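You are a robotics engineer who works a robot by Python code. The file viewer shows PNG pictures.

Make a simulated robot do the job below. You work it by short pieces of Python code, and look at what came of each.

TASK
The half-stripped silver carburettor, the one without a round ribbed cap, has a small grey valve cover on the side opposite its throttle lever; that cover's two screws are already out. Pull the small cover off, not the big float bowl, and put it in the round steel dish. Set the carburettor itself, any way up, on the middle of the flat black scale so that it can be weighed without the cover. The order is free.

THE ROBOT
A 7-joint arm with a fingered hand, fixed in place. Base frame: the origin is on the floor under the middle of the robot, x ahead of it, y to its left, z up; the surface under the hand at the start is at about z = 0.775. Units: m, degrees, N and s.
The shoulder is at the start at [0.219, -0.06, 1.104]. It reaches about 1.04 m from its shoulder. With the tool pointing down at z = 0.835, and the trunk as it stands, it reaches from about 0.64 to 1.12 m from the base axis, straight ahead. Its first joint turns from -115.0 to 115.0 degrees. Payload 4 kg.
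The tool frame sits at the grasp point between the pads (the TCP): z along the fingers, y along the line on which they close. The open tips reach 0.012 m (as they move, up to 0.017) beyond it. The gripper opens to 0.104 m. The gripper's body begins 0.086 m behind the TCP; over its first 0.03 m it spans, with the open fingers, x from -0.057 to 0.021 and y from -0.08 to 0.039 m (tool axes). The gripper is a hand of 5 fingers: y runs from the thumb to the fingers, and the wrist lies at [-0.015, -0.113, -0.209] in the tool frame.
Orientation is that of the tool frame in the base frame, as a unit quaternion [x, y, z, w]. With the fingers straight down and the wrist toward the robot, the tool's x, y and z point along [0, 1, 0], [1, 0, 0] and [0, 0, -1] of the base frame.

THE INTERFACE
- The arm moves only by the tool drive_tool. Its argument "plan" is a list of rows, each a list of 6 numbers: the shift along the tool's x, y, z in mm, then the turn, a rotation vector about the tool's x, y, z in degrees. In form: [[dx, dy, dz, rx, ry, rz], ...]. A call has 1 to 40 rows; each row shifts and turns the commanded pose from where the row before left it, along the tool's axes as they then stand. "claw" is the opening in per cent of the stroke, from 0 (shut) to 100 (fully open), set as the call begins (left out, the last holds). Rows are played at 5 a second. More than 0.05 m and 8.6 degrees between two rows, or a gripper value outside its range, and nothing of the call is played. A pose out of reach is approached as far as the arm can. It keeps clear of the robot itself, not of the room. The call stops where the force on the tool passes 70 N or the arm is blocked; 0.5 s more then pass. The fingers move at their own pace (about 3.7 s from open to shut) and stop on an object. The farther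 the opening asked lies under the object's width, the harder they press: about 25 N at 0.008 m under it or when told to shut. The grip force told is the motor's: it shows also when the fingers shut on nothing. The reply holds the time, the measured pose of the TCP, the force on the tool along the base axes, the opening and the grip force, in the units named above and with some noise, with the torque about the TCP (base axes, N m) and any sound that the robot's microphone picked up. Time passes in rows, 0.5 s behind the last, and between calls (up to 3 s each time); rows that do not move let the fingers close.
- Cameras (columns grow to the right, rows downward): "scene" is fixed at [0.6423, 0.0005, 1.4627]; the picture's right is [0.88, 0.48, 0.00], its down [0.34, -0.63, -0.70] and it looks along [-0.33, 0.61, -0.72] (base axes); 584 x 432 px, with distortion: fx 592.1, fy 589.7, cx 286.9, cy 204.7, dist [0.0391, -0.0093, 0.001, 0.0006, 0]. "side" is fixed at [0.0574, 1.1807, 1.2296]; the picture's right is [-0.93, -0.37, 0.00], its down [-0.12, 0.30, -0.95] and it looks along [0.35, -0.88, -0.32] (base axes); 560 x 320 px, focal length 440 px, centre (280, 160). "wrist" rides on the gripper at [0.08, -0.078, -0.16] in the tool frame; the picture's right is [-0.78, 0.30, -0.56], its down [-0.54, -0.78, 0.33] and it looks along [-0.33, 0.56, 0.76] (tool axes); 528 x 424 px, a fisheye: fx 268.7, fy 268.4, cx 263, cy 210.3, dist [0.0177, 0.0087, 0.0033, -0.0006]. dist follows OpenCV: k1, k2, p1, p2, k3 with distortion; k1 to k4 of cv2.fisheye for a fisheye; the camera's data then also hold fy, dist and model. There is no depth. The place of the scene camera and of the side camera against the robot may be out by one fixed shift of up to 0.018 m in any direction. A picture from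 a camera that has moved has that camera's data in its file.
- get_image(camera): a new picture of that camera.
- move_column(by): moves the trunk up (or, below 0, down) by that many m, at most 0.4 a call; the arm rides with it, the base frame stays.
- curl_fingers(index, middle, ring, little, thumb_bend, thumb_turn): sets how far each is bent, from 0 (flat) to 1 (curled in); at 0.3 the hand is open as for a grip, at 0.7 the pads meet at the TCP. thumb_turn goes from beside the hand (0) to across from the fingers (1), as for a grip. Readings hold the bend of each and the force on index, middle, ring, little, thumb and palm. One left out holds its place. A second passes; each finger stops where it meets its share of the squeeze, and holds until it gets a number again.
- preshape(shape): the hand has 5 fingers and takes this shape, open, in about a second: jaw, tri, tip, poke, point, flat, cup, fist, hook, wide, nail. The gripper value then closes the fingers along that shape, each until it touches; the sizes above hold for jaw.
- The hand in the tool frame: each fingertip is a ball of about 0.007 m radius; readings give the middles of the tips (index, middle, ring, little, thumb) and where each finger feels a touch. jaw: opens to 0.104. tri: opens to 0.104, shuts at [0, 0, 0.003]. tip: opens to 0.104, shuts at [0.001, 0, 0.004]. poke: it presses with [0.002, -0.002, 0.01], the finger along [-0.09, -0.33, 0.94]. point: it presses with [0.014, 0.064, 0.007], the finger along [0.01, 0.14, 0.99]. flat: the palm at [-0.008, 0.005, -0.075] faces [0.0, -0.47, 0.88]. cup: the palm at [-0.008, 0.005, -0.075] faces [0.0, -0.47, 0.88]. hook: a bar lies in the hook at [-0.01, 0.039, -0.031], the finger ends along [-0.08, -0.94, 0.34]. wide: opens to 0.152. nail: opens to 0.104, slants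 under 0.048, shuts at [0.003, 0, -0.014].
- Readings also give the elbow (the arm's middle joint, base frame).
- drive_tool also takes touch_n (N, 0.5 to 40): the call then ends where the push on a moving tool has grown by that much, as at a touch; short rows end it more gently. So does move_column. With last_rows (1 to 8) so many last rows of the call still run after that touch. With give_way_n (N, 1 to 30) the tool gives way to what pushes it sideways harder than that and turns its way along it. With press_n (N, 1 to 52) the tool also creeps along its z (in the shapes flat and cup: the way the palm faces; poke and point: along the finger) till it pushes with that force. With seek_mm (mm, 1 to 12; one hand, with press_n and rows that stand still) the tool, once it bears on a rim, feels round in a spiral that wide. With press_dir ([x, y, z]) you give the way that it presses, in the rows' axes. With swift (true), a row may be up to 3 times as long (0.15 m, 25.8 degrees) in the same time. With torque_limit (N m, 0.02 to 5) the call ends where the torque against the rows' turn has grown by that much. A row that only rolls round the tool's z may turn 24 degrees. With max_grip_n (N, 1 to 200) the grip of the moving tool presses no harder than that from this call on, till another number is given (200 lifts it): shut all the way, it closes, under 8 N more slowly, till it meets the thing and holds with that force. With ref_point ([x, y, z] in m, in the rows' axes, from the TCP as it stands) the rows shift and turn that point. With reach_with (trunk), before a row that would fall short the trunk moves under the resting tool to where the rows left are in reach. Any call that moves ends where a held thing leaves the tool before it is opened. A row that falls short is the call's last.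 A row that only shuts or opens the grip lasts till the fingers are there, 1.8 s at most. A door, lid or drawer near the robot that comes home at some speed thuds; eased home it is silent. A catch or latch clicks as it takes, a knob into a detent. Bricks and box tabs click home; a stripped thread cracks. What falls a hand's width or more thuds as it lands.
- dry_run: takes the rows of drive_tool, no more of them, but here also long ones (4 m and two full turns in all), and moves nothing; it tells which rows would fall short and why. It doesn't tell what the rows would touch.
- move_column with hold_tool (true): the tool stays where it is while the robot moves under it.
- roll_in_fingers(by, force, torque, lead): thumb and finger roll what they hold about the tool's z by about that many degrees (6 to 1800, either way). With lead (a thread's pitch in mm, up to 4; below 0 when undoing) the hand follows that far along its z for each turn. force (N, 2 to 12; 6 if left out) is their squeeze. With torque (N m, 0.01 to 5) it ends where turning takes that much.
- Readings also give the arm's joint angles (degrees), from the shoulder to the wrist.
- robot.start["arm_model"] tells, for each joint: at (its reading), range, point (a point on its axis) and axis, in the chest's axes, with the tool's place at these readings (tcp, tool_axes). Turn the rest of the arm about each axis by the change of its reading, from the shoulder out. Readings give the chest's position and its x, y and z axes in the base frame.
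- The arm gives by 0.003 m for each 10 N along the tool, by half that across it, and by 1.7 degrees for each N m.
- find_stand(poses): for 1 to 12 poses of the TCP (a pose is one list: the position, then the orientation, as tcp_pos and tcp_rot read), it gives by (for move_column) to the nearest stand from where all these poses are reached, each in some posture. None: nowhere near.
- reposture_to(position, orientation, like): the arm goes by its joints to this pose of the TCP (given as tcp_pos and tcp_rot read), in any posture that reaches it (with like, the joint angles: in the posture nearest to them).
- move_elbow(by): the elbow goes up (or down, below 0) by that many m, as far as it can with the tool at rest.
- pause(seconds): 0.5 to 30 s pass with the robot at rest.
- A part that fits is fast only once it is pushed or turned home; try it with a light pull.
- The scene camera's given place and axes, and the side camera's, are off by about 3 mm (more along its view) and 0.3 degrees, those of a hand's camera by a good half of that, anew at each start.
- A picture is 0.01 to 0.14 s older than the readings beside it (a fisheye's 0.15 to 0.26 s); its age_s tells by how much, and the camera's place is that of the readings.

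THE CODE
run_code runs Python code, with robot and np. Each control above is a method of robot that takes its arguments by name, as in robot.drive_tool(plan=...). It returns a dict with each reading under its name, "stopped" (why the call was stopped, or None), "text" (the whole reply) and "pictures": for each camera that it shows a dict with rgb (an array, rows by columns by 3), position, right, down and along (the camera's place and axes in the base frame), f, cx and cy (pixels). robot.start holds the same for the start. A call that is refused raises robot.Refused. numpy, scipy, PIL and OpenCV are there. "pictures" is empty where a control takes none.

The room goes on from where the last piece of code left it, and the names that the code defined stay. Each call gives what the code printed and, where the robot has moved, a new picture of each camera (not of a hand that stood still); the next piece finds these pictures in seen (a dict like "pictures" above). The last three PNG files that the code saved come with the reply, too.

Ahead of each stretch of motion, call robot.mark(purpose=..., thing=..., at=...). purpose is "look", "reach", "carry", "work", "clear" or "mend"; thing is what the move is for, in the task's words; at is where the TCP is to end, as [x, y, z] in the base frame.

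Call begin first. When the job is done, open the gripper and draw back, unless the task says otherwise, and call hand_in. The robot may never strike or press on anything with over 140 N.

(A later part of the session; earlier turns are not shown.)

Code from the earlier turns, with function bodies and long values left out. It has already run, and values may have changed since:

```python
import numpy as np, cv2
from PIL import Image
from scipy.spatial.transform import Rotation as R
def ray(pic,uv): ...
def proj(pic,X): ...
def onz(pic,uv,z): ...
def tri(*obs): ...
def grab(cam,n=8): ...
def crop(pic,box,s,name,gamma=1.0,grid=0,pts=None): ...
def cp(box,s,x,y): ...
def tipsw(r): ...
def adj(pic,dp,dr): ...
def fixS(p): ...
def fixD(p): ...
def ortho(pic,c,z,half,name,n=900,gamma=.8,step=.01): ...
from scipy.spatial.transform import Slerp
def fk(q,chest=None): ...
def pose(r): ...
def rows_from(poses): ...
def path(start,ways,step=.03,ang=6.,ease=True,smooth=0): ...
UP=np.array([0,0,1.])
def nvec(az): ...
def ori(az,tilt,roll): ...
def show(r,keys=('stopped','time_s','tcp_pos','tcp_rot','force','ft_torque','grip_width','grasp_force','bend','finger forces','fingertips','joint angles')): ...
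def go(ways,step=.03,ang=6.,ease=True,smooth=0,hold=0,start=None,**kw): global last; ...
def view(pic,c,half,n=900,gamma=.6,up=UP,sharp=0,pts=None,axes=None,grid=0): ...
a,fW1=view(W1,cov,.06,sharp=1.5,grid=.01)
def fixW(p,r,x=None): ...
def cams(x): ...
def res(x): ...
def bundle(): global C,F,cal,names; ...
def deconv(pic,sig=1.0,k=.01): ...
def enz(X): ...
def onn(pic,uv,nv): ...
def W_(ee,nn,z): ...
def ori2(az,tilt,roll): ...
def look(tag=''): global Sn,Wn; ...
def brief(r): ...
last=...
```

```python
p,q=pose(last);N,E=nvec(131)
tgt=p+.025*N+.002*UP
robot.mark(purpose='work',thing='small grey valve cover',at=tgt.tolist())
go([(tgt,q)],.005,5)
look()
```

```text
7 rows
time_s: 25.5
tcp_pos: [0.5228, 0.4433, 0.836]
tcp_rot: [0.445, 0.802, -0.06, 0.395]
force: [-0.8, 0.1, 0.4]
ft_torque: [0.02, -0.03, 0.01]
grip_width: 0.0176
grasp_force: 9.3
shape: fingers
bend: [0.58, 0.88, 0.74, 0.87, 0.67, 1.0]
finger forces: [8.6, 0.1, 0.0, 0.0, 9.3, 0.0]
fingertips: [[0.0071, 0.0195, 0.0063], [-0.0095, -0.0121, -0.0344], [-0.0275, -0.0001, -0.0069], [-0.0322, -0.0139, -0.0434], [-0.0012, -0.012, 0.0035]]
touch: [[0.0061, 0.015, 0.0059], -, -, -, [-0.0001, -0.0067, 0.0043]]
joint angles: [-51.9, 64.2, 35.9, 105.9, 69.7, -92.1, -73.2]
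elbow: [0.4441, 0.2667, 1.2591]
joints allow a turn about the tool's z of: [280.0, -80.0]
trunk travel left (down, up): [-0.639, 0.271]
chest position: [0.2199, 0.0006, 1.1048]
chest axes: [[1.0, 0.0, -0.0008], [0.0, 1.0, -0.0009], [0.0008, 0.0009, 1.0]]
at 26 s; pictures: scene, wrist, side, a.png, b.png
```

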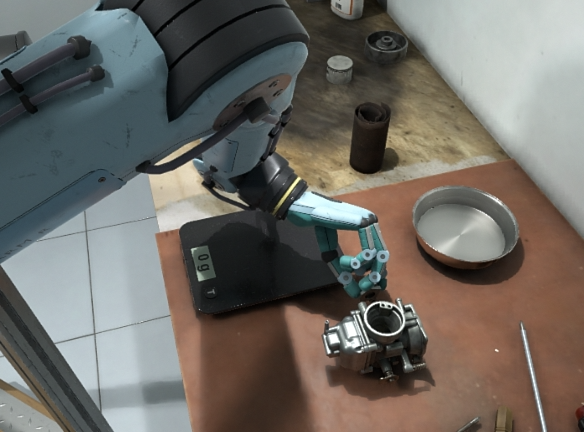

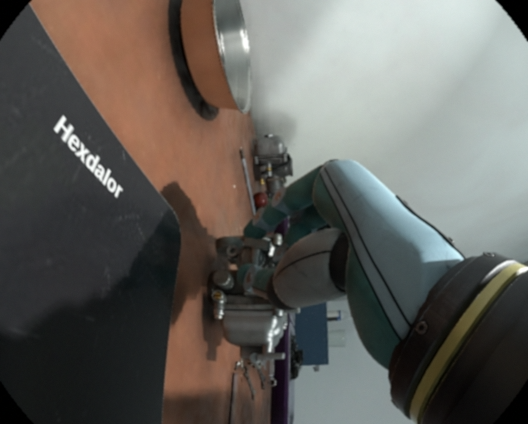

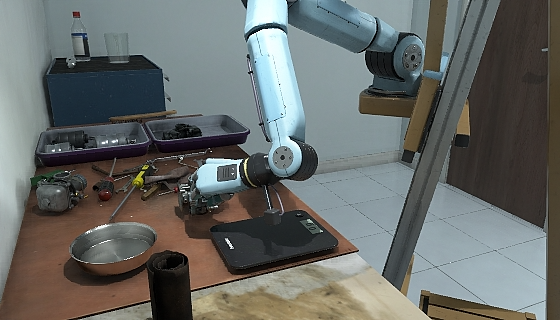

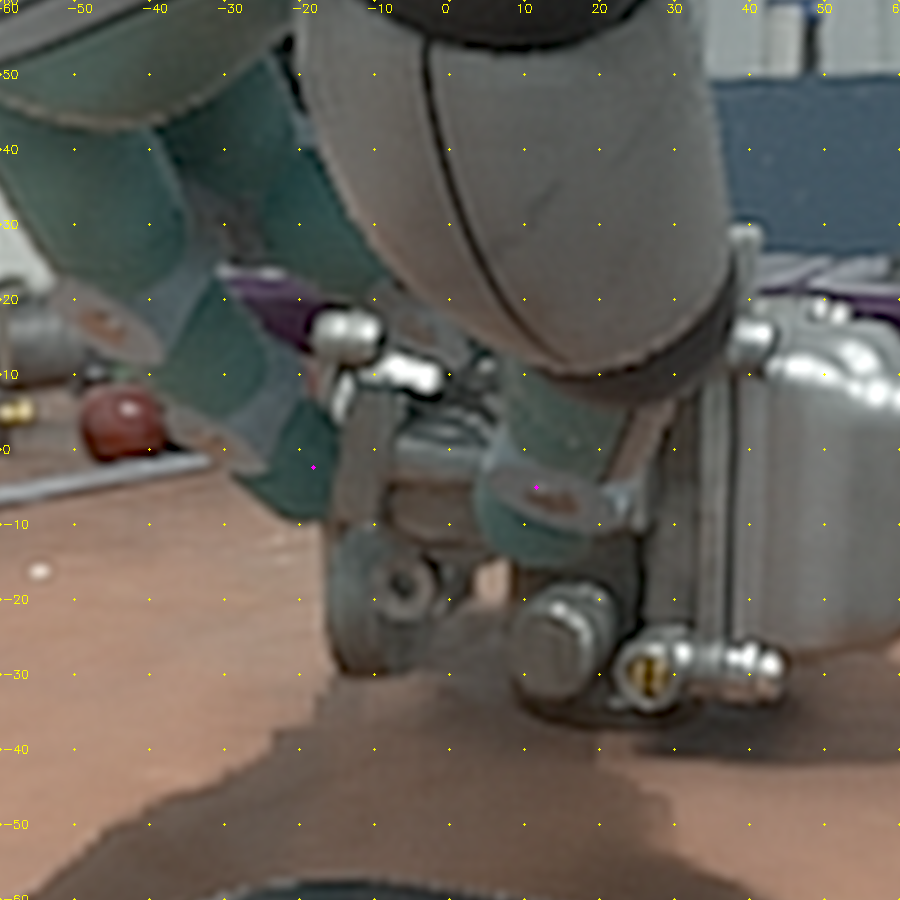

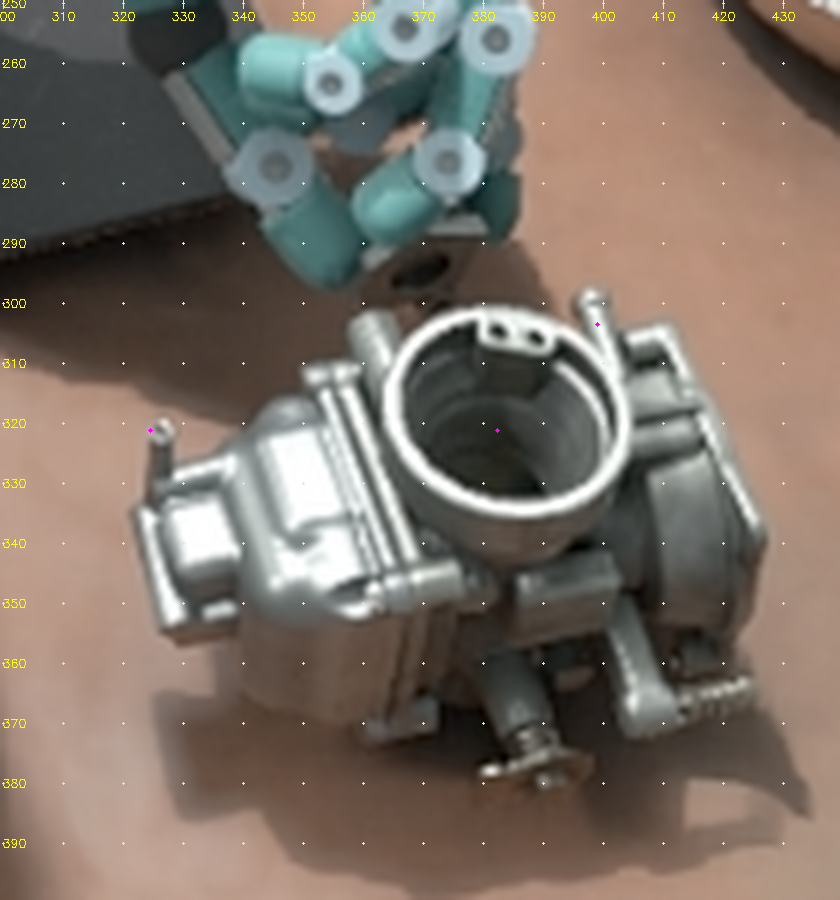

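```python
r7=last;W7=Wn;S7=Sn
p,q=pose(last)
_,f7=view(Wn,p,.06)
X,er=tri((Wn,f7(403,586)),(Sn,(372,300.5)));ear_t=q.inv().apply(X-p);print('ear in tool',ear_t,er)
dc,er=tri((C['S'],(461.7,233.7)),(C['D'],(118,257)),(C['W'],(271,87)));print('dish floor',dc,er)
dr_,er=tri((C['S'],(466,224)),(C['D'],(113,243)),(C['W1'],(332,118.5)));print('dish rim',dr_,er)
dish=onz(C['S'],(461.7,233.7),.781);print(dish)
print('roll top',tri((C['S'],(372,112.5)),(C['D'],(168,260))))
bore=onz(Sn,(384,318),F['bore'][2]);print('bore',bore)
def down(azy,lean=0):
    a=np.radians(azy);y=np.array([np.cos(a),np.sin(a),0]);z=-UP
    return R.from_matrix(np.stack([np.cross(y,z),y,z],1))*R.from_euler('y',lean,degrees=True)
Rd=down(58,12);print(Rd.apply([0,0,1]),Rd.apply(ear_t),Rd.apply([-.0275,0,-.007]))
sl=Slerp([0,1],R.concatenate([q,Rd]))
Pd=np.r_[dish[:2],.812]
ways=[(p+np.array([-.003,.025,.035]),sl(.15)),(np.r_[dish[:2]-[.012,.03],.868],sl(.9)),(np.r_[dish[:2],.84],Rd),(Pd,Rd)]
pl=path(pose(last),ways,.022,6,smooth=1)
for a,b in pl:print(a,(a+b.apply([.08,-.078,-.16])))
Rc=down(115);Pc=np.r_[bore[:2],.86]
print(robot.dry_run(plan=rows_from(pl+[(Pd+[0,0,.09],Rd),(Pc+[0,0,.05],Rc),(Pc,Rc),(Pc+[0,0,.06],Rc),(np.array([.36,.46,.92]),Rc),(np.array([.36,.46,.875]),Rc),(np.array([.36,.46,1.0]),Rc)]))['text'])
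```

```text
ear in tool [0.012  0.0043 0.0229] [0.0012, 0.0012]
dish floor [0.5992 0.6289 0.7907] [0.004, 0.0036, 0.0022]
dish rim [0.6026 0.6308 0.8159] [0.0006, 0.0012, 0.0012]
[0.6007 0.6427 0.781 ]
roll top (array([0.408 , 0.7279, 0.8822]), [0.0001, 0.0001])
bore [0.566  0.391  0.8635]
[-0.1763  0.1102 -0.9781] [-0.0117  0.0124 -0.0199] [ 0.024  -0.015   0.0011]
[0.5228 0.4433 0.836 ] [0.3473 0.5216 0.8702]
[0.5223 0.4471 0.8413] [0.3468 0.5237 0.8789]
[0.5216 0.4535 0.8503] [0.3462 0.5263 0.8954]
[0.5216 0.4636 0.8614] [0.3472 0.5303 0.9179]
[0.525  0.4774 0.8688] [0.3529 0.5356 0.9401]
[0.5318 0.4935 0.8705] [0.3639 0.5417 0.9574]
[0.5398 0.5101 0.8701] [0.3776 0.548  0.9718]
[0.5477 0.5268 0.8698] [0.3928 0.5539 0.9853]
[0.5557 0.5435 0.8694] [0.4094 0.5596 0.9976]
[0.5636 0.5602 0.8691] [0.4275 0.5651 1.0088]
[0.5716 0.5768 0.8687] [0.4468 0.5706 1.0186]
[0.5796 0.5935 0.8684] [0.4673 0.5761 1.0271]
[0.5871 0.6097 0.8653] [0.4884 0.5813 1.0313]
[0.5935 0.6248 0.8562] [0.5037 0.5897 1.0259]
[0.5982 0.6365 0.8429] [0.5167 0.5956 1.0154]
[0.6004 0.6419 0.8291] [0.5209 0.5995 1.0023]
[0.6007 0.6427 0.8185] [0.5213 0.6004 0.9917]
[0.6007 0.6427 0.812 ] [0.5213 0.6004 0.9851]
would fall short: row 19, 20, 21, 22 (row 19: joint 7 at its end (1 is at the shoulder); short by 0.092 m and 22.0 degrees; another posture of the arm reaches the last pose; with reach_with the robot looks for a place from which the rows are in reach)
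fingertips at the last pose, as now bent (base frame): [[0.345, 0.476, 0.994], [0.373, 0.453, 1.035], [0.383, 0.472, 1.007], [0.394, 0.462, 1.043], [0.365, 0.451, 0.997]]
at 26 s; pictures: scene, wrist, side
```

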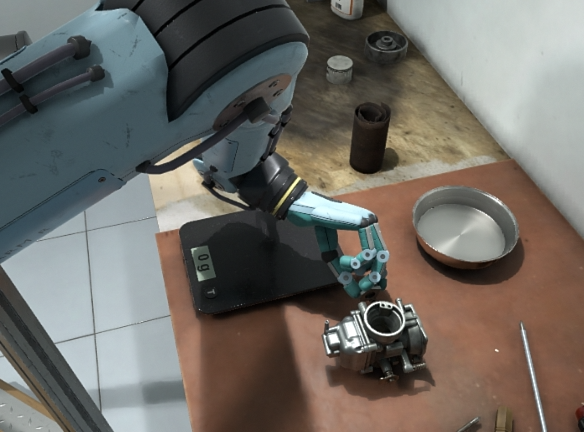

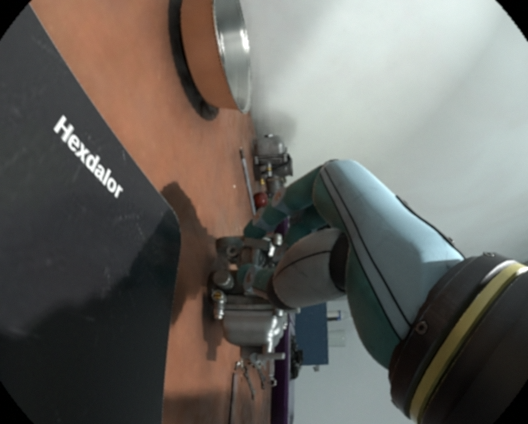

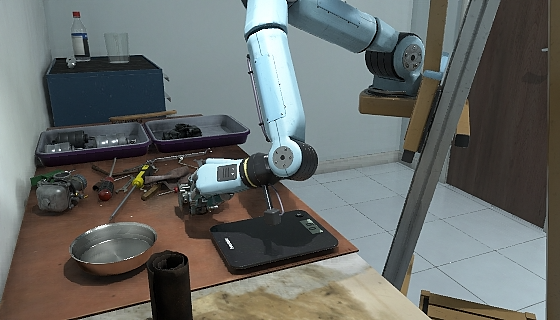

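```python
dish=np.array([.602,.631,.79])
def carry_path(Rd):
    sl=Slerp([0,1],R.concatenate([q,Rd]));Pd=np.r_[dish[:2]+[.002,-.003],.822]
    ways=[(p+np.array([-.003,.025,.035]),sl(.15)),(np.r_[dish[:2]-[.012,.03],.872],sl(.9)),(np.r_[Pd[:2],.845],Rd),(Pd,Rd)]
    return path(pose(last),ways,.022,6,smooth=1),Pd
for azd,azc in[(40,-50),(40,-10),(45,41),(55,70),(55,90),(55,105)]:
    Rd=down(azd,8);pl,Pd=carry_path(Rd);Rc=down(azc)
    t=robot.dry_run(plan=rows_from(pl+[(Pd+[0,0,.09],Rd),(Pc+[0,0,.05],Rc),(Pc,Rc),(Pc+[0,0,.06],Rc),(np.array([.36,.46,.92]),Rc),(np.array([.36,.46,.875]),Rc),(np.array([.36,.46,1.0]),Rc)]))['text']
    print(azd,azc,len(pl)-1,t.split('\n')[0])
# heights round the bore, start pictures
print('flange near corner',enz(tri((C['S'],(356,313.5)),(C['W1'],fW1(665,305)))[0]))
print('flange far corner',enz(tri((C['S'],(367,347.5)),(C['D'],(212.8,177.5)))[0]))
print('diaph boss',enz(tri((C['S'],(407,310.3)),(C['W1'],fW1(255,285)))[0]))
print('diaph rib',enz(tri((C['S'],(409,326)),(C['D'],(186,185.8)))[0]))
print('diaph top',enz(tri((C['S'],(411,334)),(C['D'],(186,183.5)))[0]))
for z in(.83,.84,.85):print('box',enz(onz(C['S'],(383,351),z)),enz(onz(C['S'],(399,348),z)))
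```

```text
40 -50 15 every row is in reach
40 -10 15 every row is in reach
45 41 15 every row is in reach
55 70 16 every row is in reach
55 90 16 every row is in reach
55 105 16 would fall short: row 18, 19, 20, 21 (row 18: joint 7 at its end (1 is at the shoulder); short by 0.039 m and 9.0 degrees; another posture of the arm reaches the last pose; with reach_with the robot looks for a place from which the rows are in reach)
flange near corner [-25.4  22.8 849.3]
flange far corner [-26.4 -24.4 850.6]
diaph boss [ 37.6  22.5 846.5]
diaph rib [ 33.1   1.1 845.5]
diaph top [ 32.5 -10.3 846.4]
box [  0.2 -19.5 830. ] [ 19.9 -17.6 830. ]
box [ -2.3 -25.1 840. ] [ 17.1 -23.3 840. ]
box [ -4.8 -30.7 850. ] [ 14.3 -28.9 850. ]
at 26 s; pictures: scene, wrist, side
```

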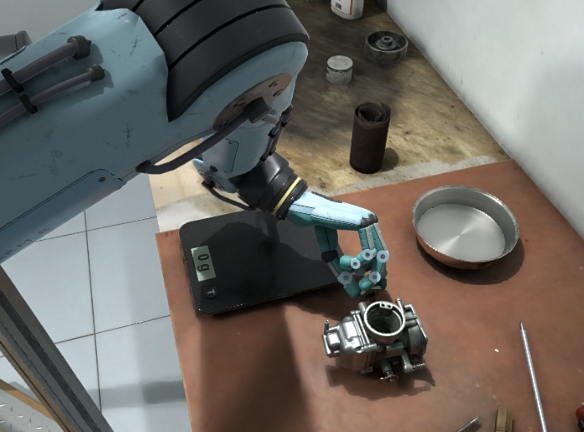

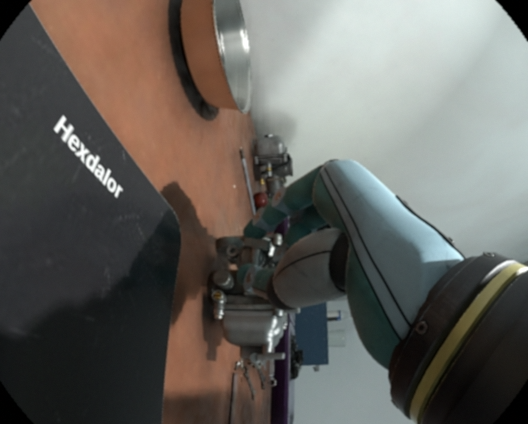

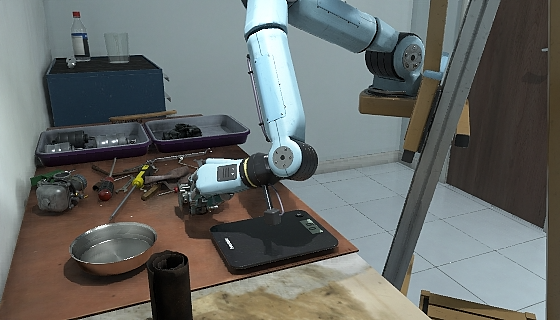

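```python
Rd=down(45,10);pl,Pd=carry_path(Rd)
robot.mark(purpose='carry',thing='small grey valve cover',at=[float(Pd[0]),float(Pd[1]),.81])
last=robot.drive_tool(plan=rows_from(pl));show(last)
Wn=deconv(fixW(grab('wrist',8),last),.95,.02);Sn=fixS(grab('scene',4));Dn=fixD(grab('side',4))
a,_=view(Wn,pose(last)[0],.1,grid=.02,gamma=.75,pts=tipsw(last)[[0,4]]);Image.fromarray(a).save('a.png')
crop(Sn,(400,160,540,290),7,'b.png',.8,10);crop(Dn,(55,170,255,290),5,'c.png',.7,10)
```

```text
time_s: 29.3
tcp_pos: [0.6046, 0.6297, 0.8235]
tcp_rot: [0.383, 0.919, 0.035, -0.08]
force: [0.5, -0.6, 0.1]
ft_torque: [0.02, -0.01, 0.01]
grip_width: 0.0176
grasp_force: 8.7
shape: fingers
bend: [0.58, 0.88, 0.74, 0.87, 0.67, 1.0]
finger forces: [8.6, 0.0, 0.0, 0.1, 9.3, 0.0]
fingertips: [[0.0071, 0.0195, 0.0063], [-0.0095, -0.0121, -0.0344], [-0.0275, -0.0001, -0.0069], [-0.0322, -0.0139, -0.0434], [-0.0012, -0.012, 0.0035]]
touch: [[0.0059, 0.0145, 0.0059], -, -, -, [-0.0001, -0.0077, 0.0041]]
joint angles: [-29.9, 74.0, 54.4, 79.0, 74.2, -36.2, -95.6]
elbow: [0.5641, 0.1753, 1.1965]
joints allow a turn about the tool's z of: [90.0, -20.0]
trunk travel left (down, up): [-0.639, 0.271]
chest position: [0.2199, 0.0, 1.1031]
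chest axes: [[1.0, 0.0, -0.001], [0.0, 1.0, -0.0008], [0.001, 0.0008, 1.0]]
at 29 s; pictures: scene, wrist, side, a.png, b.png, c.png
```

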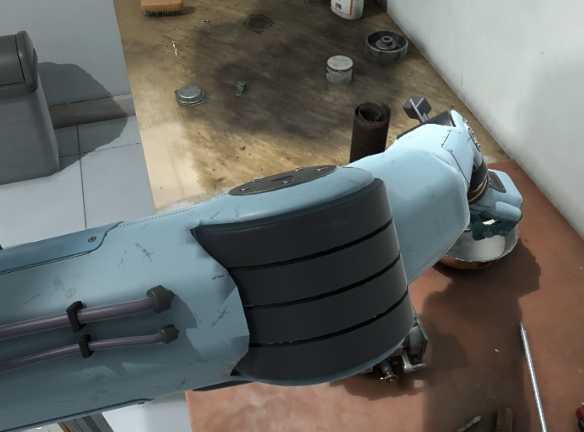

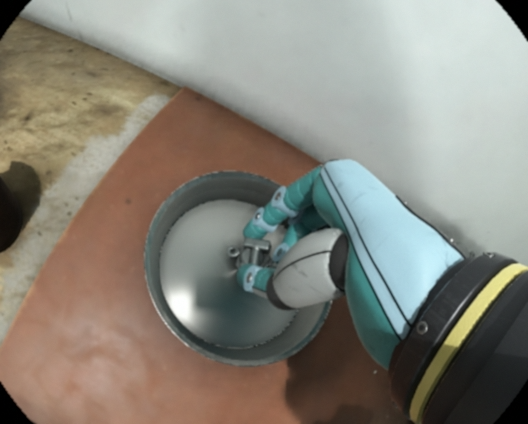

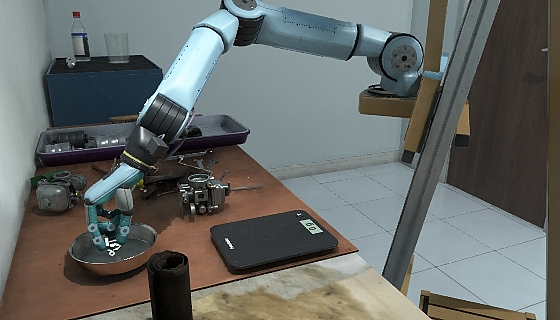

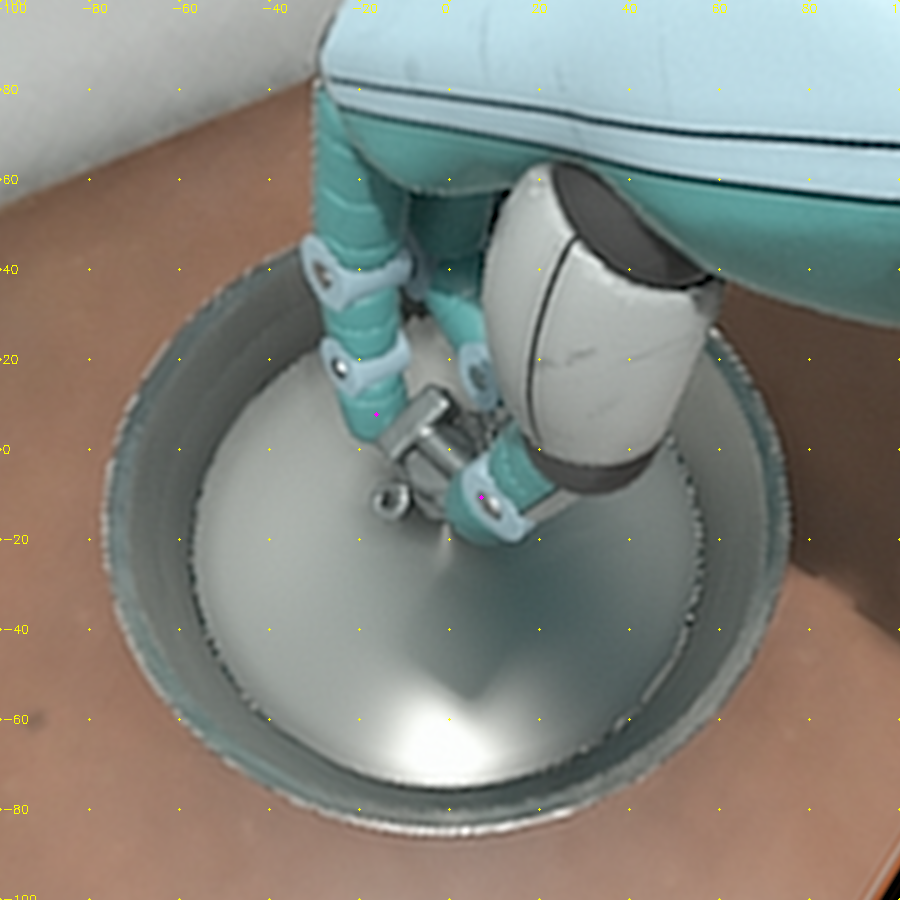

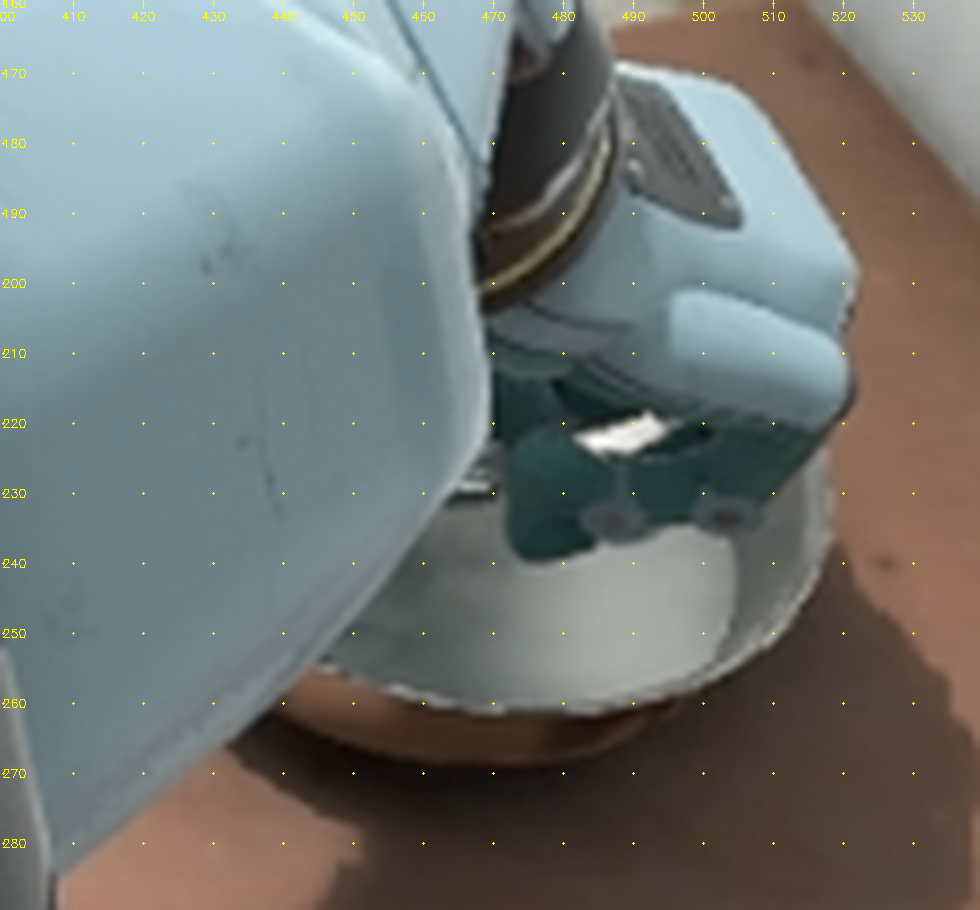

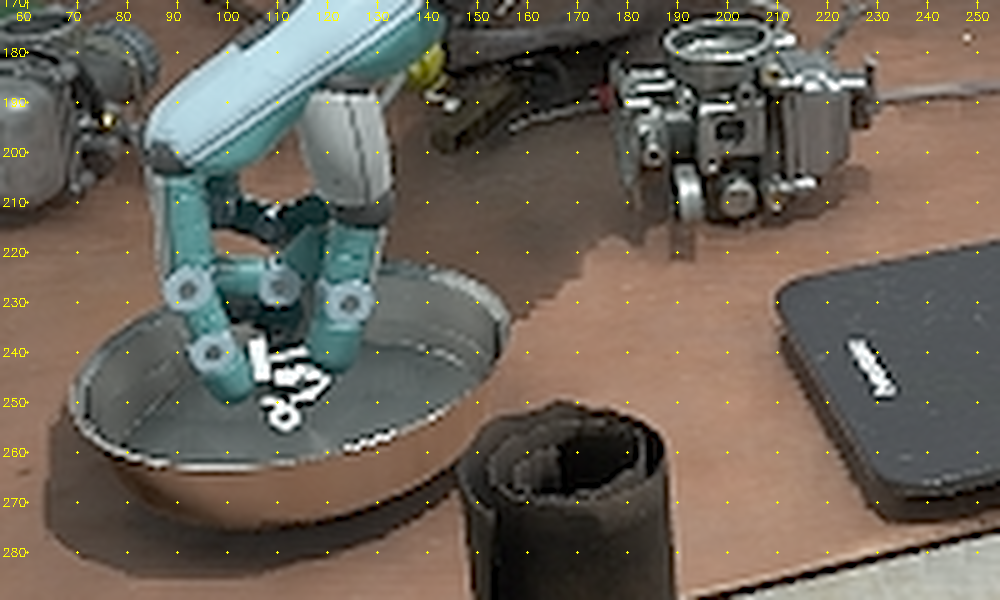

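```python
p,q=pose(last)
tgt=np.r_[p[:2],.805]
robot.mark(purpose='carry',thing='small grey valve cover',at=tgt.tolist())
go([(tgt,q)],.003,5,ease=False,touch_n=1.5)
Wn=deconv(fixW(grab('wrist',8),last),.95,.02);Dn=fixD(grab('side',4))
a,_=view(Wn,pose(last)[0],.1,grid=.02,gamma=.75);Image.fromarray(a).save('a.png');crop(Dn,(55,170,255,290),5,'c.png',.7,10)
```

```text
7 rows
time_s: 30.7
tcp_pos: [0.6032, 0.63, 0.8187]
tcp_rot: [0.383, 0.919, 0.036, -0.08]
force: [0.8, 0.1, 0.1]
ft_torque: [0.0, -0.01, 0.0]
grip_width: 0.0176
grasp_force: 9.2
shape: fingers
bend: [0.58, 0.88, 0.74, 0.87, 0.67, 1.0]
finger forces: [8.7, 0.0, 0.0, 0.0, 9.3, 0.1]
fingertips: [[0.0071, 0.0195, 0.0063], [-0.0095, -0.0121, -0.0344], [-0.0275, -0.0001, -0.0069], [-0.0322, -0.0139, -0.0434], [-0.0012, -0.012, 0.0035]]
touch: [[0.0057, 0.0143, 0.0055], -, -, -, [0.0, -0.0068, 0.0035]]
joint angles: [-30.1, 74.3, 54.1, 78.8, 73.6, -36.0, -95.1]
elbow: [0.5608, 0.1766, 1.1935]
joints allow a turn about the tool's z of: [90.0, -20.0]
trunk travel left (down, up): [-0.638, 0.272]
chest position: [0.2199, 0.0, 1.1031]
chest axes: [[1.0, 0.0, -0.001], [0.0, 1.0, -0.0008], [0.001, 0.0008, 1.0]]
stopped in row 4: the force on the tool changed by as much as was asked; the commanded pose now lies on the row's line, as far along as the tool got
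at 31 s; pictures: scene, wrist, side, a.png, c.png
```

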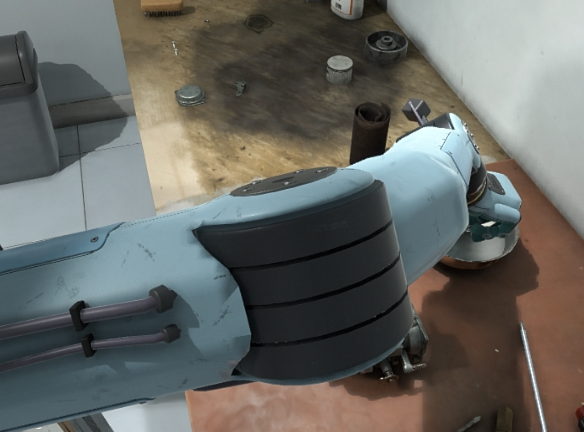

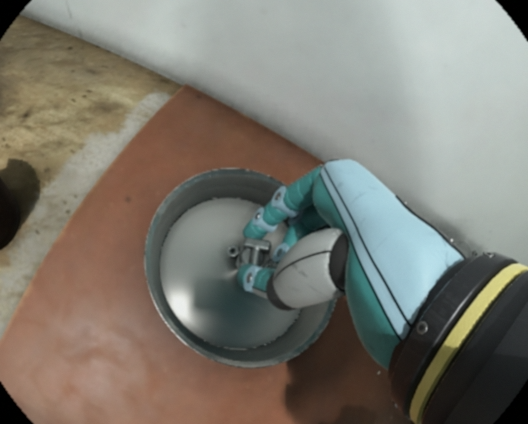

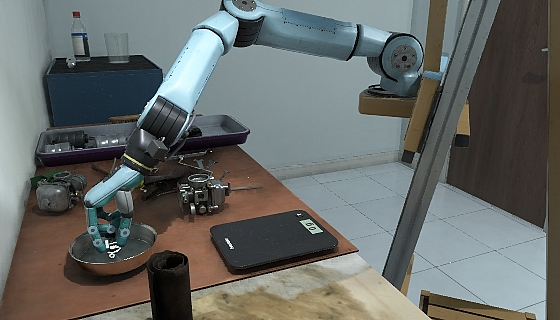

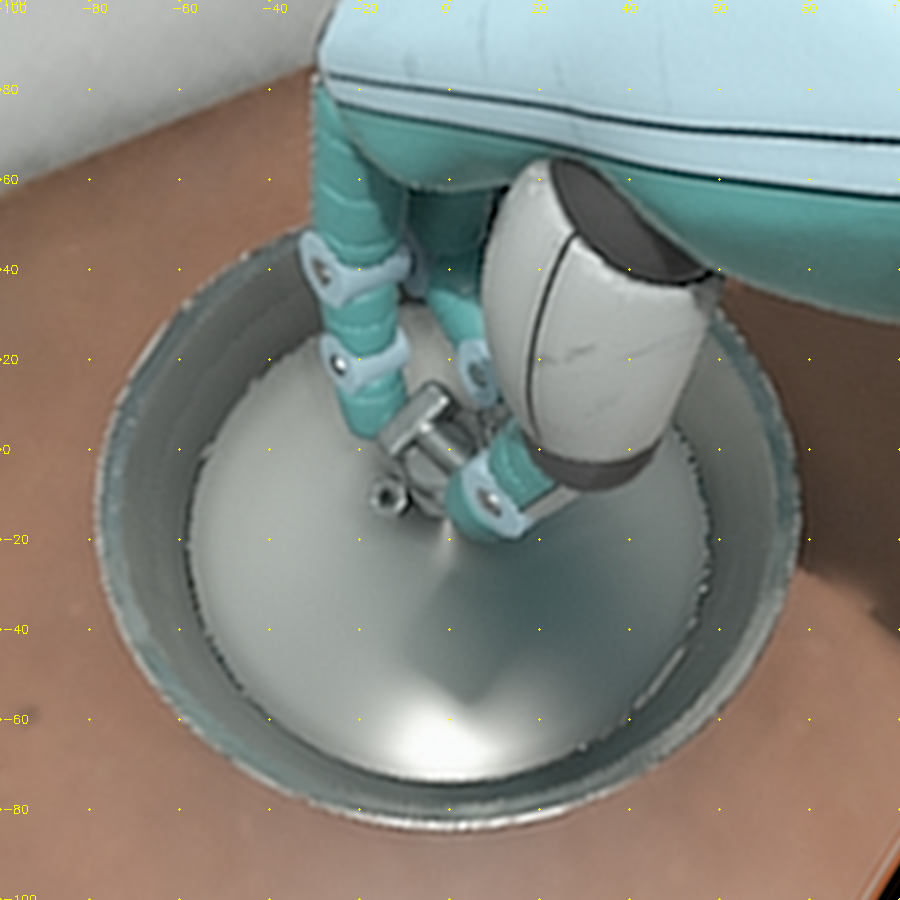

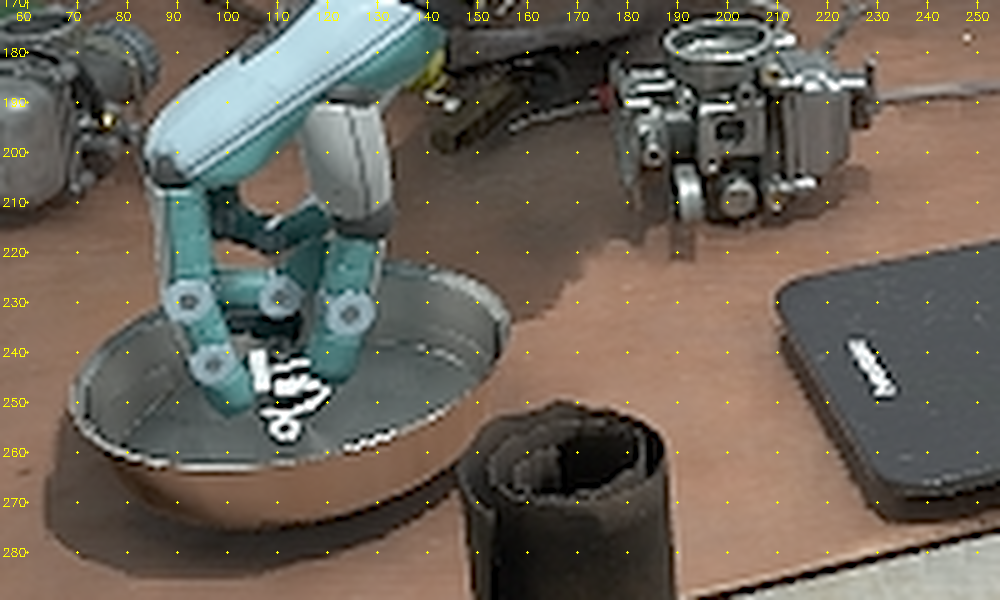

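```python
p,q=pose(last);_,f8=view(Wn,p,.1)
fl,er=tri((Wn,f8(447,520)),(C['S'],(461.7,233.7)));print('floor',fl,er,'ear',p+q.apply(ear_t))
if (p+q.apply(ear_t))[2]-fl[2]<.012:
    robot.mark(purpose='clear',thing='small grey valve cover',at=[float(p[0]),float(p[1]),.87])
    last=robot.drive_tool(plan=[[0]*6],claw=40);show(last)
    Wn=deconv(fixW(grab('wrist',6),last),.95,.02)
    a,_=view(Wn,pose(last)[0],.1,grid=.02,gamma=.75);Image.fromarray(a).save('a.png')
```

```text
floor [0.5999 0.6305 0.7919] [0.0021, 0.0021] ear [0.5952 0.6443 0.7983]
time_s: 32.5
tcp_pos: [0.6032, 0.6301, 0.8184]
tcp_rot: [0.383, 0.919, 0.036, -0.08]
force: [0.1, -0.1, 0.8]
mean force: [0.11, -0.16, 0.12]
ft_torque: [-0.01, 0.02, 0.02]
grip_width: 0.0423
grasp_force: 0.1
shape: tip
bend: [0.53, 0.93, 0.95, 0.96, 0.53, 1.0]
finger forces: [0.1, 0.1, 0.1, 0.1, 0.1, 0.0]
fingertips: [[0.0011, 0.0281, 0.0035], [-0.0086, -0.0041, -0.0471], [-0.0244, -0.0075, -0.0557], [-0.0357, -0.0096, -0.0615], [0.0001, -0.0288, 0.0026]]
joint angles: [-30.1, 74.3, 54.1, 78.7, 73.6, -36.0, -95.1]
elbow: [0.5608, 0.1766, 1.1935]
joints allow a turn about the tool's z of: [90.0, -20.0]
trunk travel left (down, up): [-0.638, 0.272]
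chest position: [0.2199, 0.0001, 1.1031]
chest axes: [[1.0, 0.0, -0.001], [0.0, 1.0, -0.0008], [0.001, 0.0008, 1.0]]
at 33 s; pictures: scene, wrist, side, a.png
```

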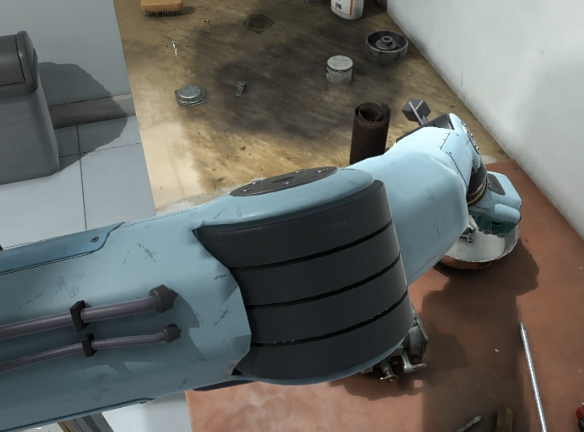

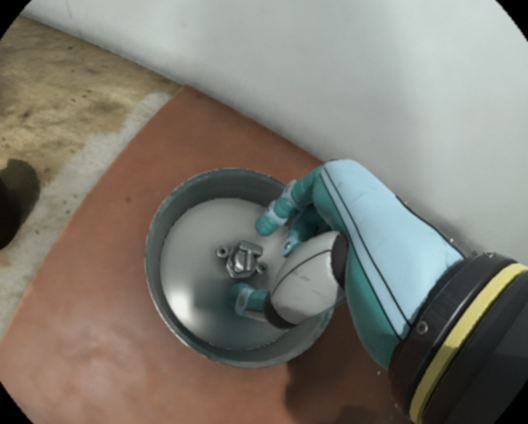

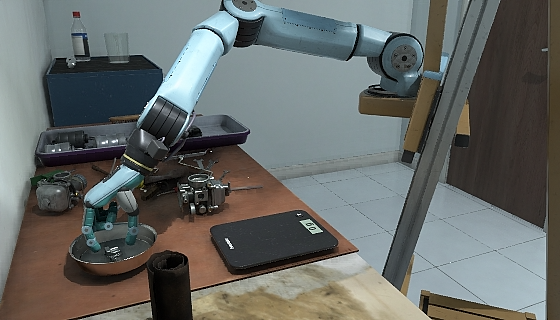

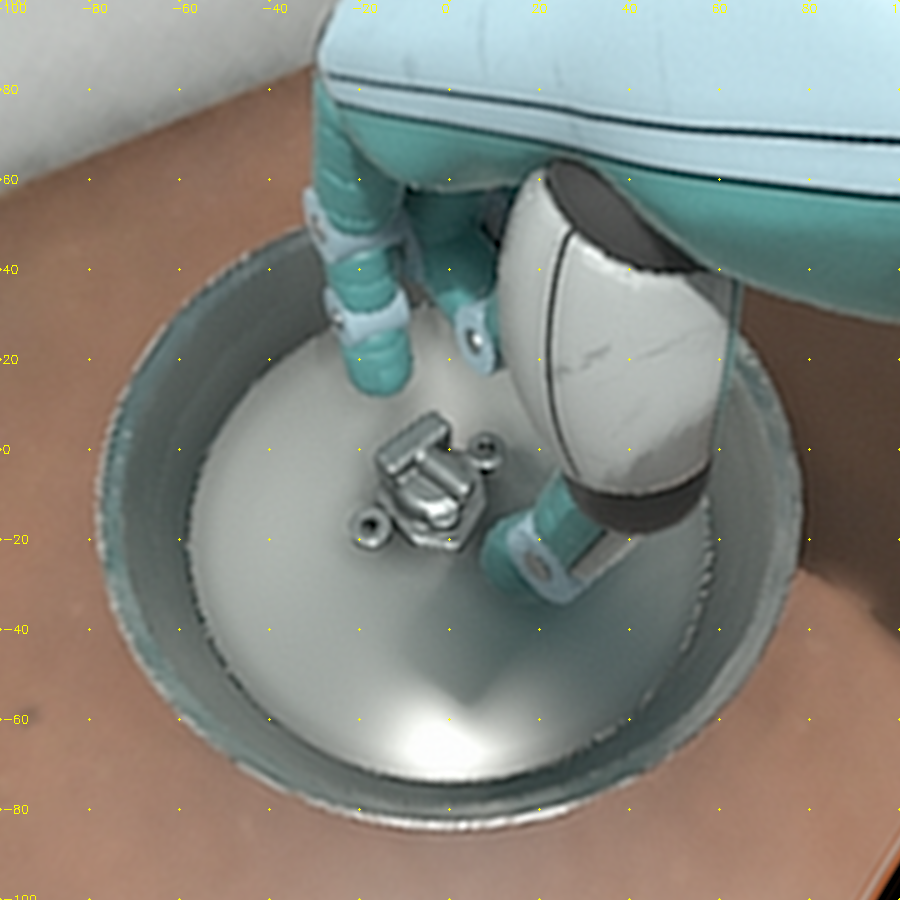

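```python
p,q=pose(last);Rc=down(41)
sl=Slerp([0,1],R.concatenate([q,Rc]))
robot.mark(purpose='reach',thing='carburettor',at=[float(bore[0]),float(bore[1]),.861])
go([(p+[0,-.003,.05],sl(.1)),(np.r_[.59,.55,.912],sl(.5)),(np.r_[bore[:2]+[.004,.025],.915],Rc),(np.r_[bore[:2],.90],Rc)],.03,6,smooth=1,claw=100)
last=robot.preshape(shape='tri');show(last)
r9=last;W9=deconv(fixW(grab('wrist',8),last),.95,.02);S9=fixS(grab('scene',3));D9=fixD(grab('side',3))
th=np.radians(np.arange(0,360,15));circ=bore+.0235*np.stack([np.cos(th),np.sin(th),0*th],1)
a,_=view(W9,bore,.09,grid=.02,gamma=.75,pts=np.r_[circ,tipsw(last)[[0,1,4]]]);Image.fromarray(a).save('a.png')
crop(D9,(140,110,270,230),7,'b.png',.7,10,np.r_[circ,tipsw(last)[[0,1,4]]])
```

```text
13 rows
time_s: 35.6
tcp_pos: [0.5672, 0.3906, 0.9012]
tcp_rot: [0.413, 0.911, -0.001, -0.002]
force: [-0.6, 1.2, 0.5]
ft_torque: [-0.02, 0.0, -0.04]
grip_width: 0.0973
grasp_force: 0.1
shape: tip
bend: [0.31, 0.93, 0.95, 0.96, 0.34, 0.98]
finger forces: [0.1, 0.1, 0.0, 0.1, 0.0, 0.0]
fingertips: [[-0.0003, 0.0575, 0.0029], [-0.0086, -0.0041, -0.0471], [-0.0248, -0.0082, -0.0553], [-0.0357, -0.0096, -0.0615], [0.0, -0.0594, 0.0018]]
joint angles: [-8.5, 50.0, 57.9, 123.0, 63.2, -44.1, -73.5]
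elbow: [0.5501, 0.0219, 1.3599]
joints allow a turn about the tool's z of: [330.0, -230.0]
trunk travel left (down, up): [-0.638, 0.272]
chest position: [0.2207, 0.0003, 1.1029]
chest axes: [[1.0, 0.0, -0.0009], [0.0, 1.0, -0.0003], [0.0009, 0.0003, 1.0]]
time_s: 36.6
tcp_pos: [0.5672, 0.3905, 0.9012]
tcp_rot: [0.413, 0.911, -0.001, -0.002]
force: [0.7, -0.2, -0.1]
ft_torque: [0.01, 0.0, 0.0]
grip_width: 0.0946
grasp_force: 0.0
shape: tri
bend: [0.32, 0.33, 0.95, 0.96, 0.34, 0.97]
finger forces: [0.1, 0.0, 0.1, 0.0, 0.0, 0.0]
fingertips: [[0.0088, 0.0591, 0.0022], [-0.0087, 0.0555, 0.0047], [-0.0248, -0.0082, -0.0553], [-0.0357, -0.0096, -0.0615], [0.0, -0.0594, 0.0018]]
joint angles: [-8.6, 50.0, 57.9, 122.9, 63.3, -44.1, -73.7]
elbow: [0.5501, 0.0219, 1.3599]
trunk travel left (down, up): [-0.638, 0.272]
chest position: [0.2207, 0.0003, 1.1029]
chest axes: [[1.0, 0.0, -0.0009], [0.0, 1.0, -0.0003], [0.0009, 0.0003, 1.0]]
at 38 s; pictures: scene, wrist, side, a.png, b.png
```

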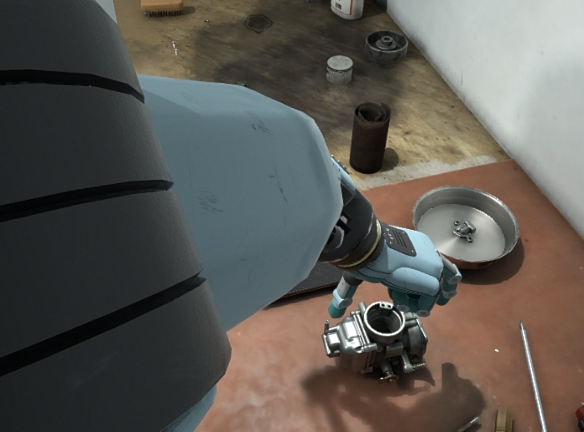

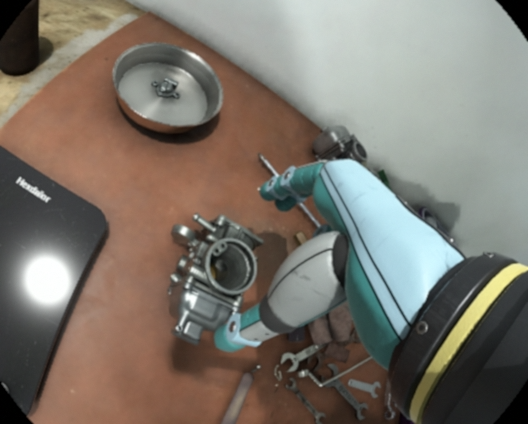

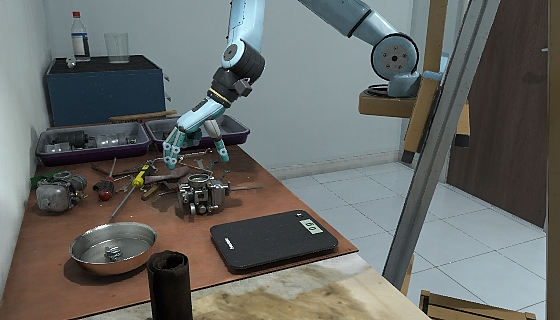

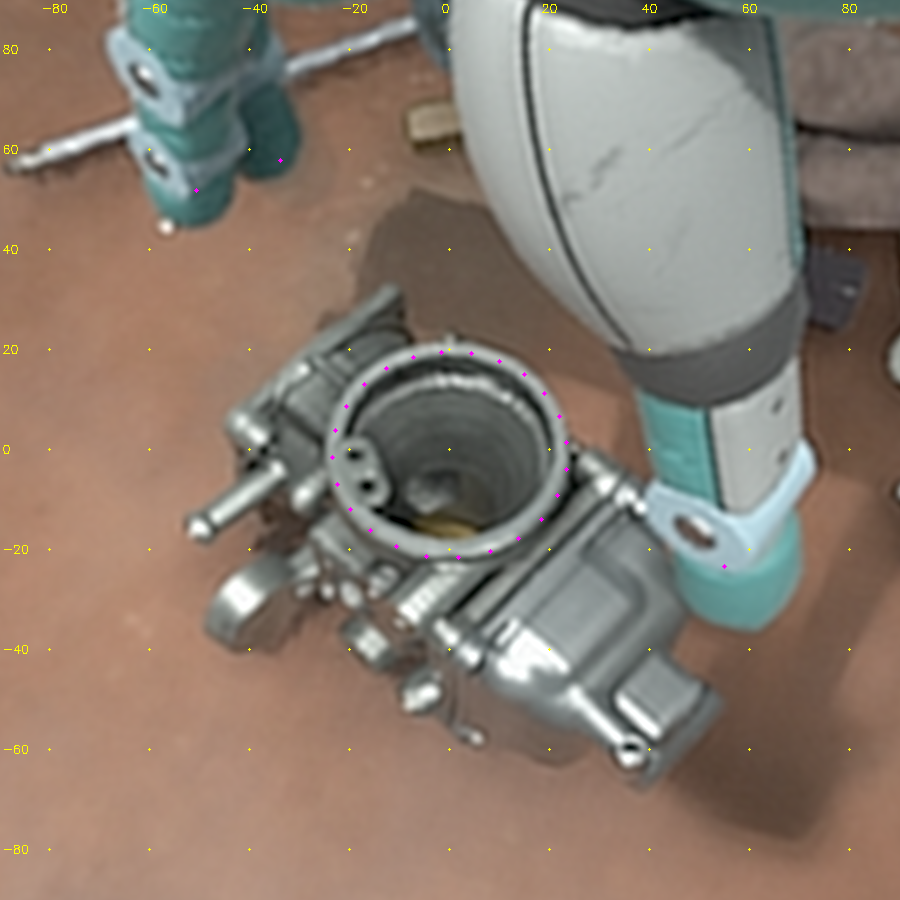

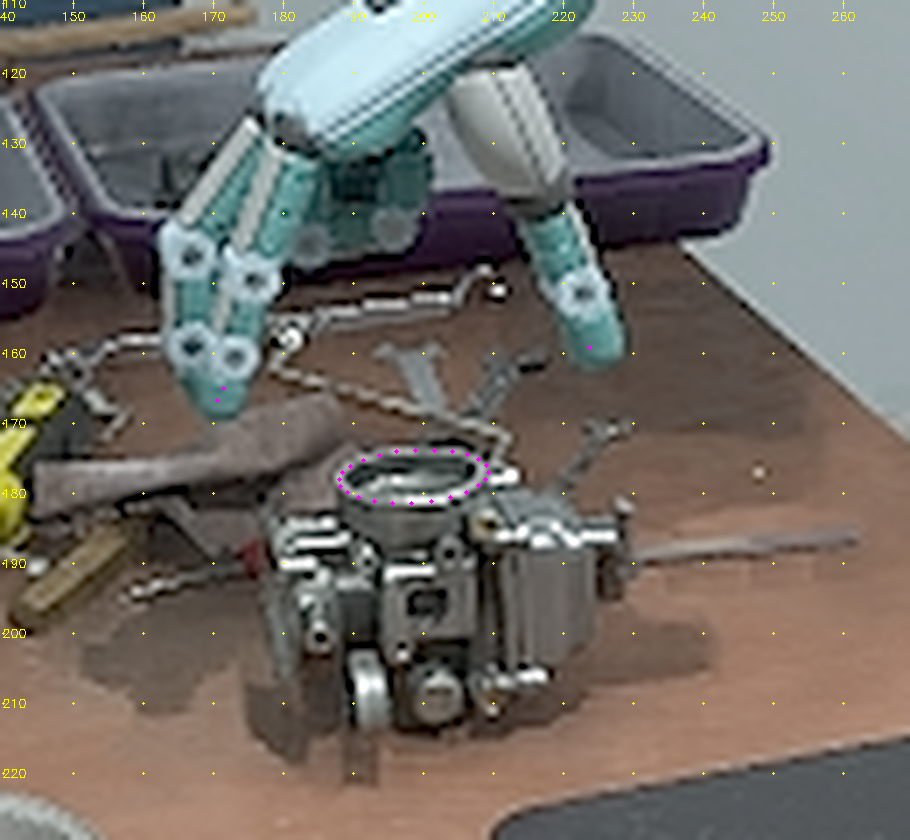

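```python
Pc=np.r_[bore[:2]+[.0004,.0002],.8607]
robot.mark(purpose='reach',thing='carburettor',at=Pc.tolist())
go([(Pc,Rc)],.006,5,claw=60,touch_n=3)
if abs(last['tcp_pos'][2]-Pc[2])<.002:
    last=robot.drive_tool(plan=[[0]*6],claw=0,max_grip_n=20);show(last)
r10=last;W10=deconv(fixW(grab('wrist',8),last),.95,.02);D10=fixD(grab('side',3))
a,_=view(W10,bore,.09,grid=.02,gamma=.75,pts=np.r_[circ,tipsw(last)[[0,1,4]]]);Image.fromarray(a).save('a.png')
crop(D10,(140,110,270,230),7,'b.png',.7,10,np.r_[tipsw(last)[[0,1,4]]])
```

```text
9 rows
time_s: 41.4
tcp_pos: [0.567, 0.3895, 0.8594]
tcp_rot: [0.417, 0.909, 0.003, 0.001]
force: [0.4, 0.2, 1.4]
ft_torque: [0.02, 0.01, -0.01]
grip_width: 0.063
grasp_force: 0.1
shape: tri
bend: [0.46, 0.46, 0.95, 0.96, 0.46, 1.0]
finger forces: [0.6, 0.7, 0.0, 0.1, 0.0, 0.0]
fingertips: [[0.0092, 0.039, 0.0048], [-0.009, 0.0393, 0.0033], [-0.0248, -0.0082, -0.0553], [-0.0357, -0.0096, -0.0615], [0.0004, -0.0393, 0.0026]]
touch: [[0.0084, 0.0385, 0.0107], [-0.005, 0.0385, 0.0121], -, -, -]
joint angles: [-10.0, 55.5, 55.6, 123.2, 55.6, -47.6, -68.6]
elbow: [0.5727, 0.0368, 1.3246]
joints allow a turn about the tool's z of: [330.0, -230.0]
trunk travel left (down, up): [-0.638, 0.272]
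chest position: [0.2207, 0.0003, 1.1029]
chest axes: [[1.0, 0.0, -0.001], [0.0, 1.0, -0.0003], [0.001, 0.0003, 1.0]]
stopped in row 9: the force on the tool changed by as much as was asked; the commanded pose now lies on the row's line, as far along as the tool got
time_s: 43.4
tcp_pos: [0.5673, 0.3875, 0.8607]
tcp_rot: [0.417, 0.909, 0.003, 0.001]
force: [0.0, -0.6, 2.1]
mean force: [0.61, -0.23, 1.78]
ft_torque: [-0.02, -0.1, 0.02]
grip_width: 0.0391
grasp_force: 17.1
shape: tri
bend: [0.54, 0.57, 1.0, 1.0, 0.54, 1.0]
finger forces: [4.8, 10.7, 0.0, 0.0, 14.1, 0.1]
fingertips: [[0.0092, 0.0284, 0.0041], [-0.0099, 0.0246, 0.0033], [-0.0246, -0.0059, -0.0613], [-0.0358, -0.007, -0.0678], [0.0007, -0.0294, 0.0031]]
touch: [[0.009, 0.0252, 0.0065], [-0.0079, 0.0204, 0.004], -, -, [-0.0005, -0.0238, 0.0033]]
joint angles: [-9.9, 55.5, 55.7, 123.2, 55.5, -47.6, -68.6]
elbow: [0.5679, 0.0312, 1.3267]
joints allow a turn about the tool's z of: [330.0, -230.0]
trunk travel left (down, up): [-0.638, 0.272]
chest position: [0.2207, 0.0002, 1.1029]
chest axes: [[1.0, 0.0, -0.0009], [0.0, 1.0, -0.0003], [0.0009, 0.0003, 1.0]]
at 43 s; pictures: scene, wrist, side, a.png, b.png
```

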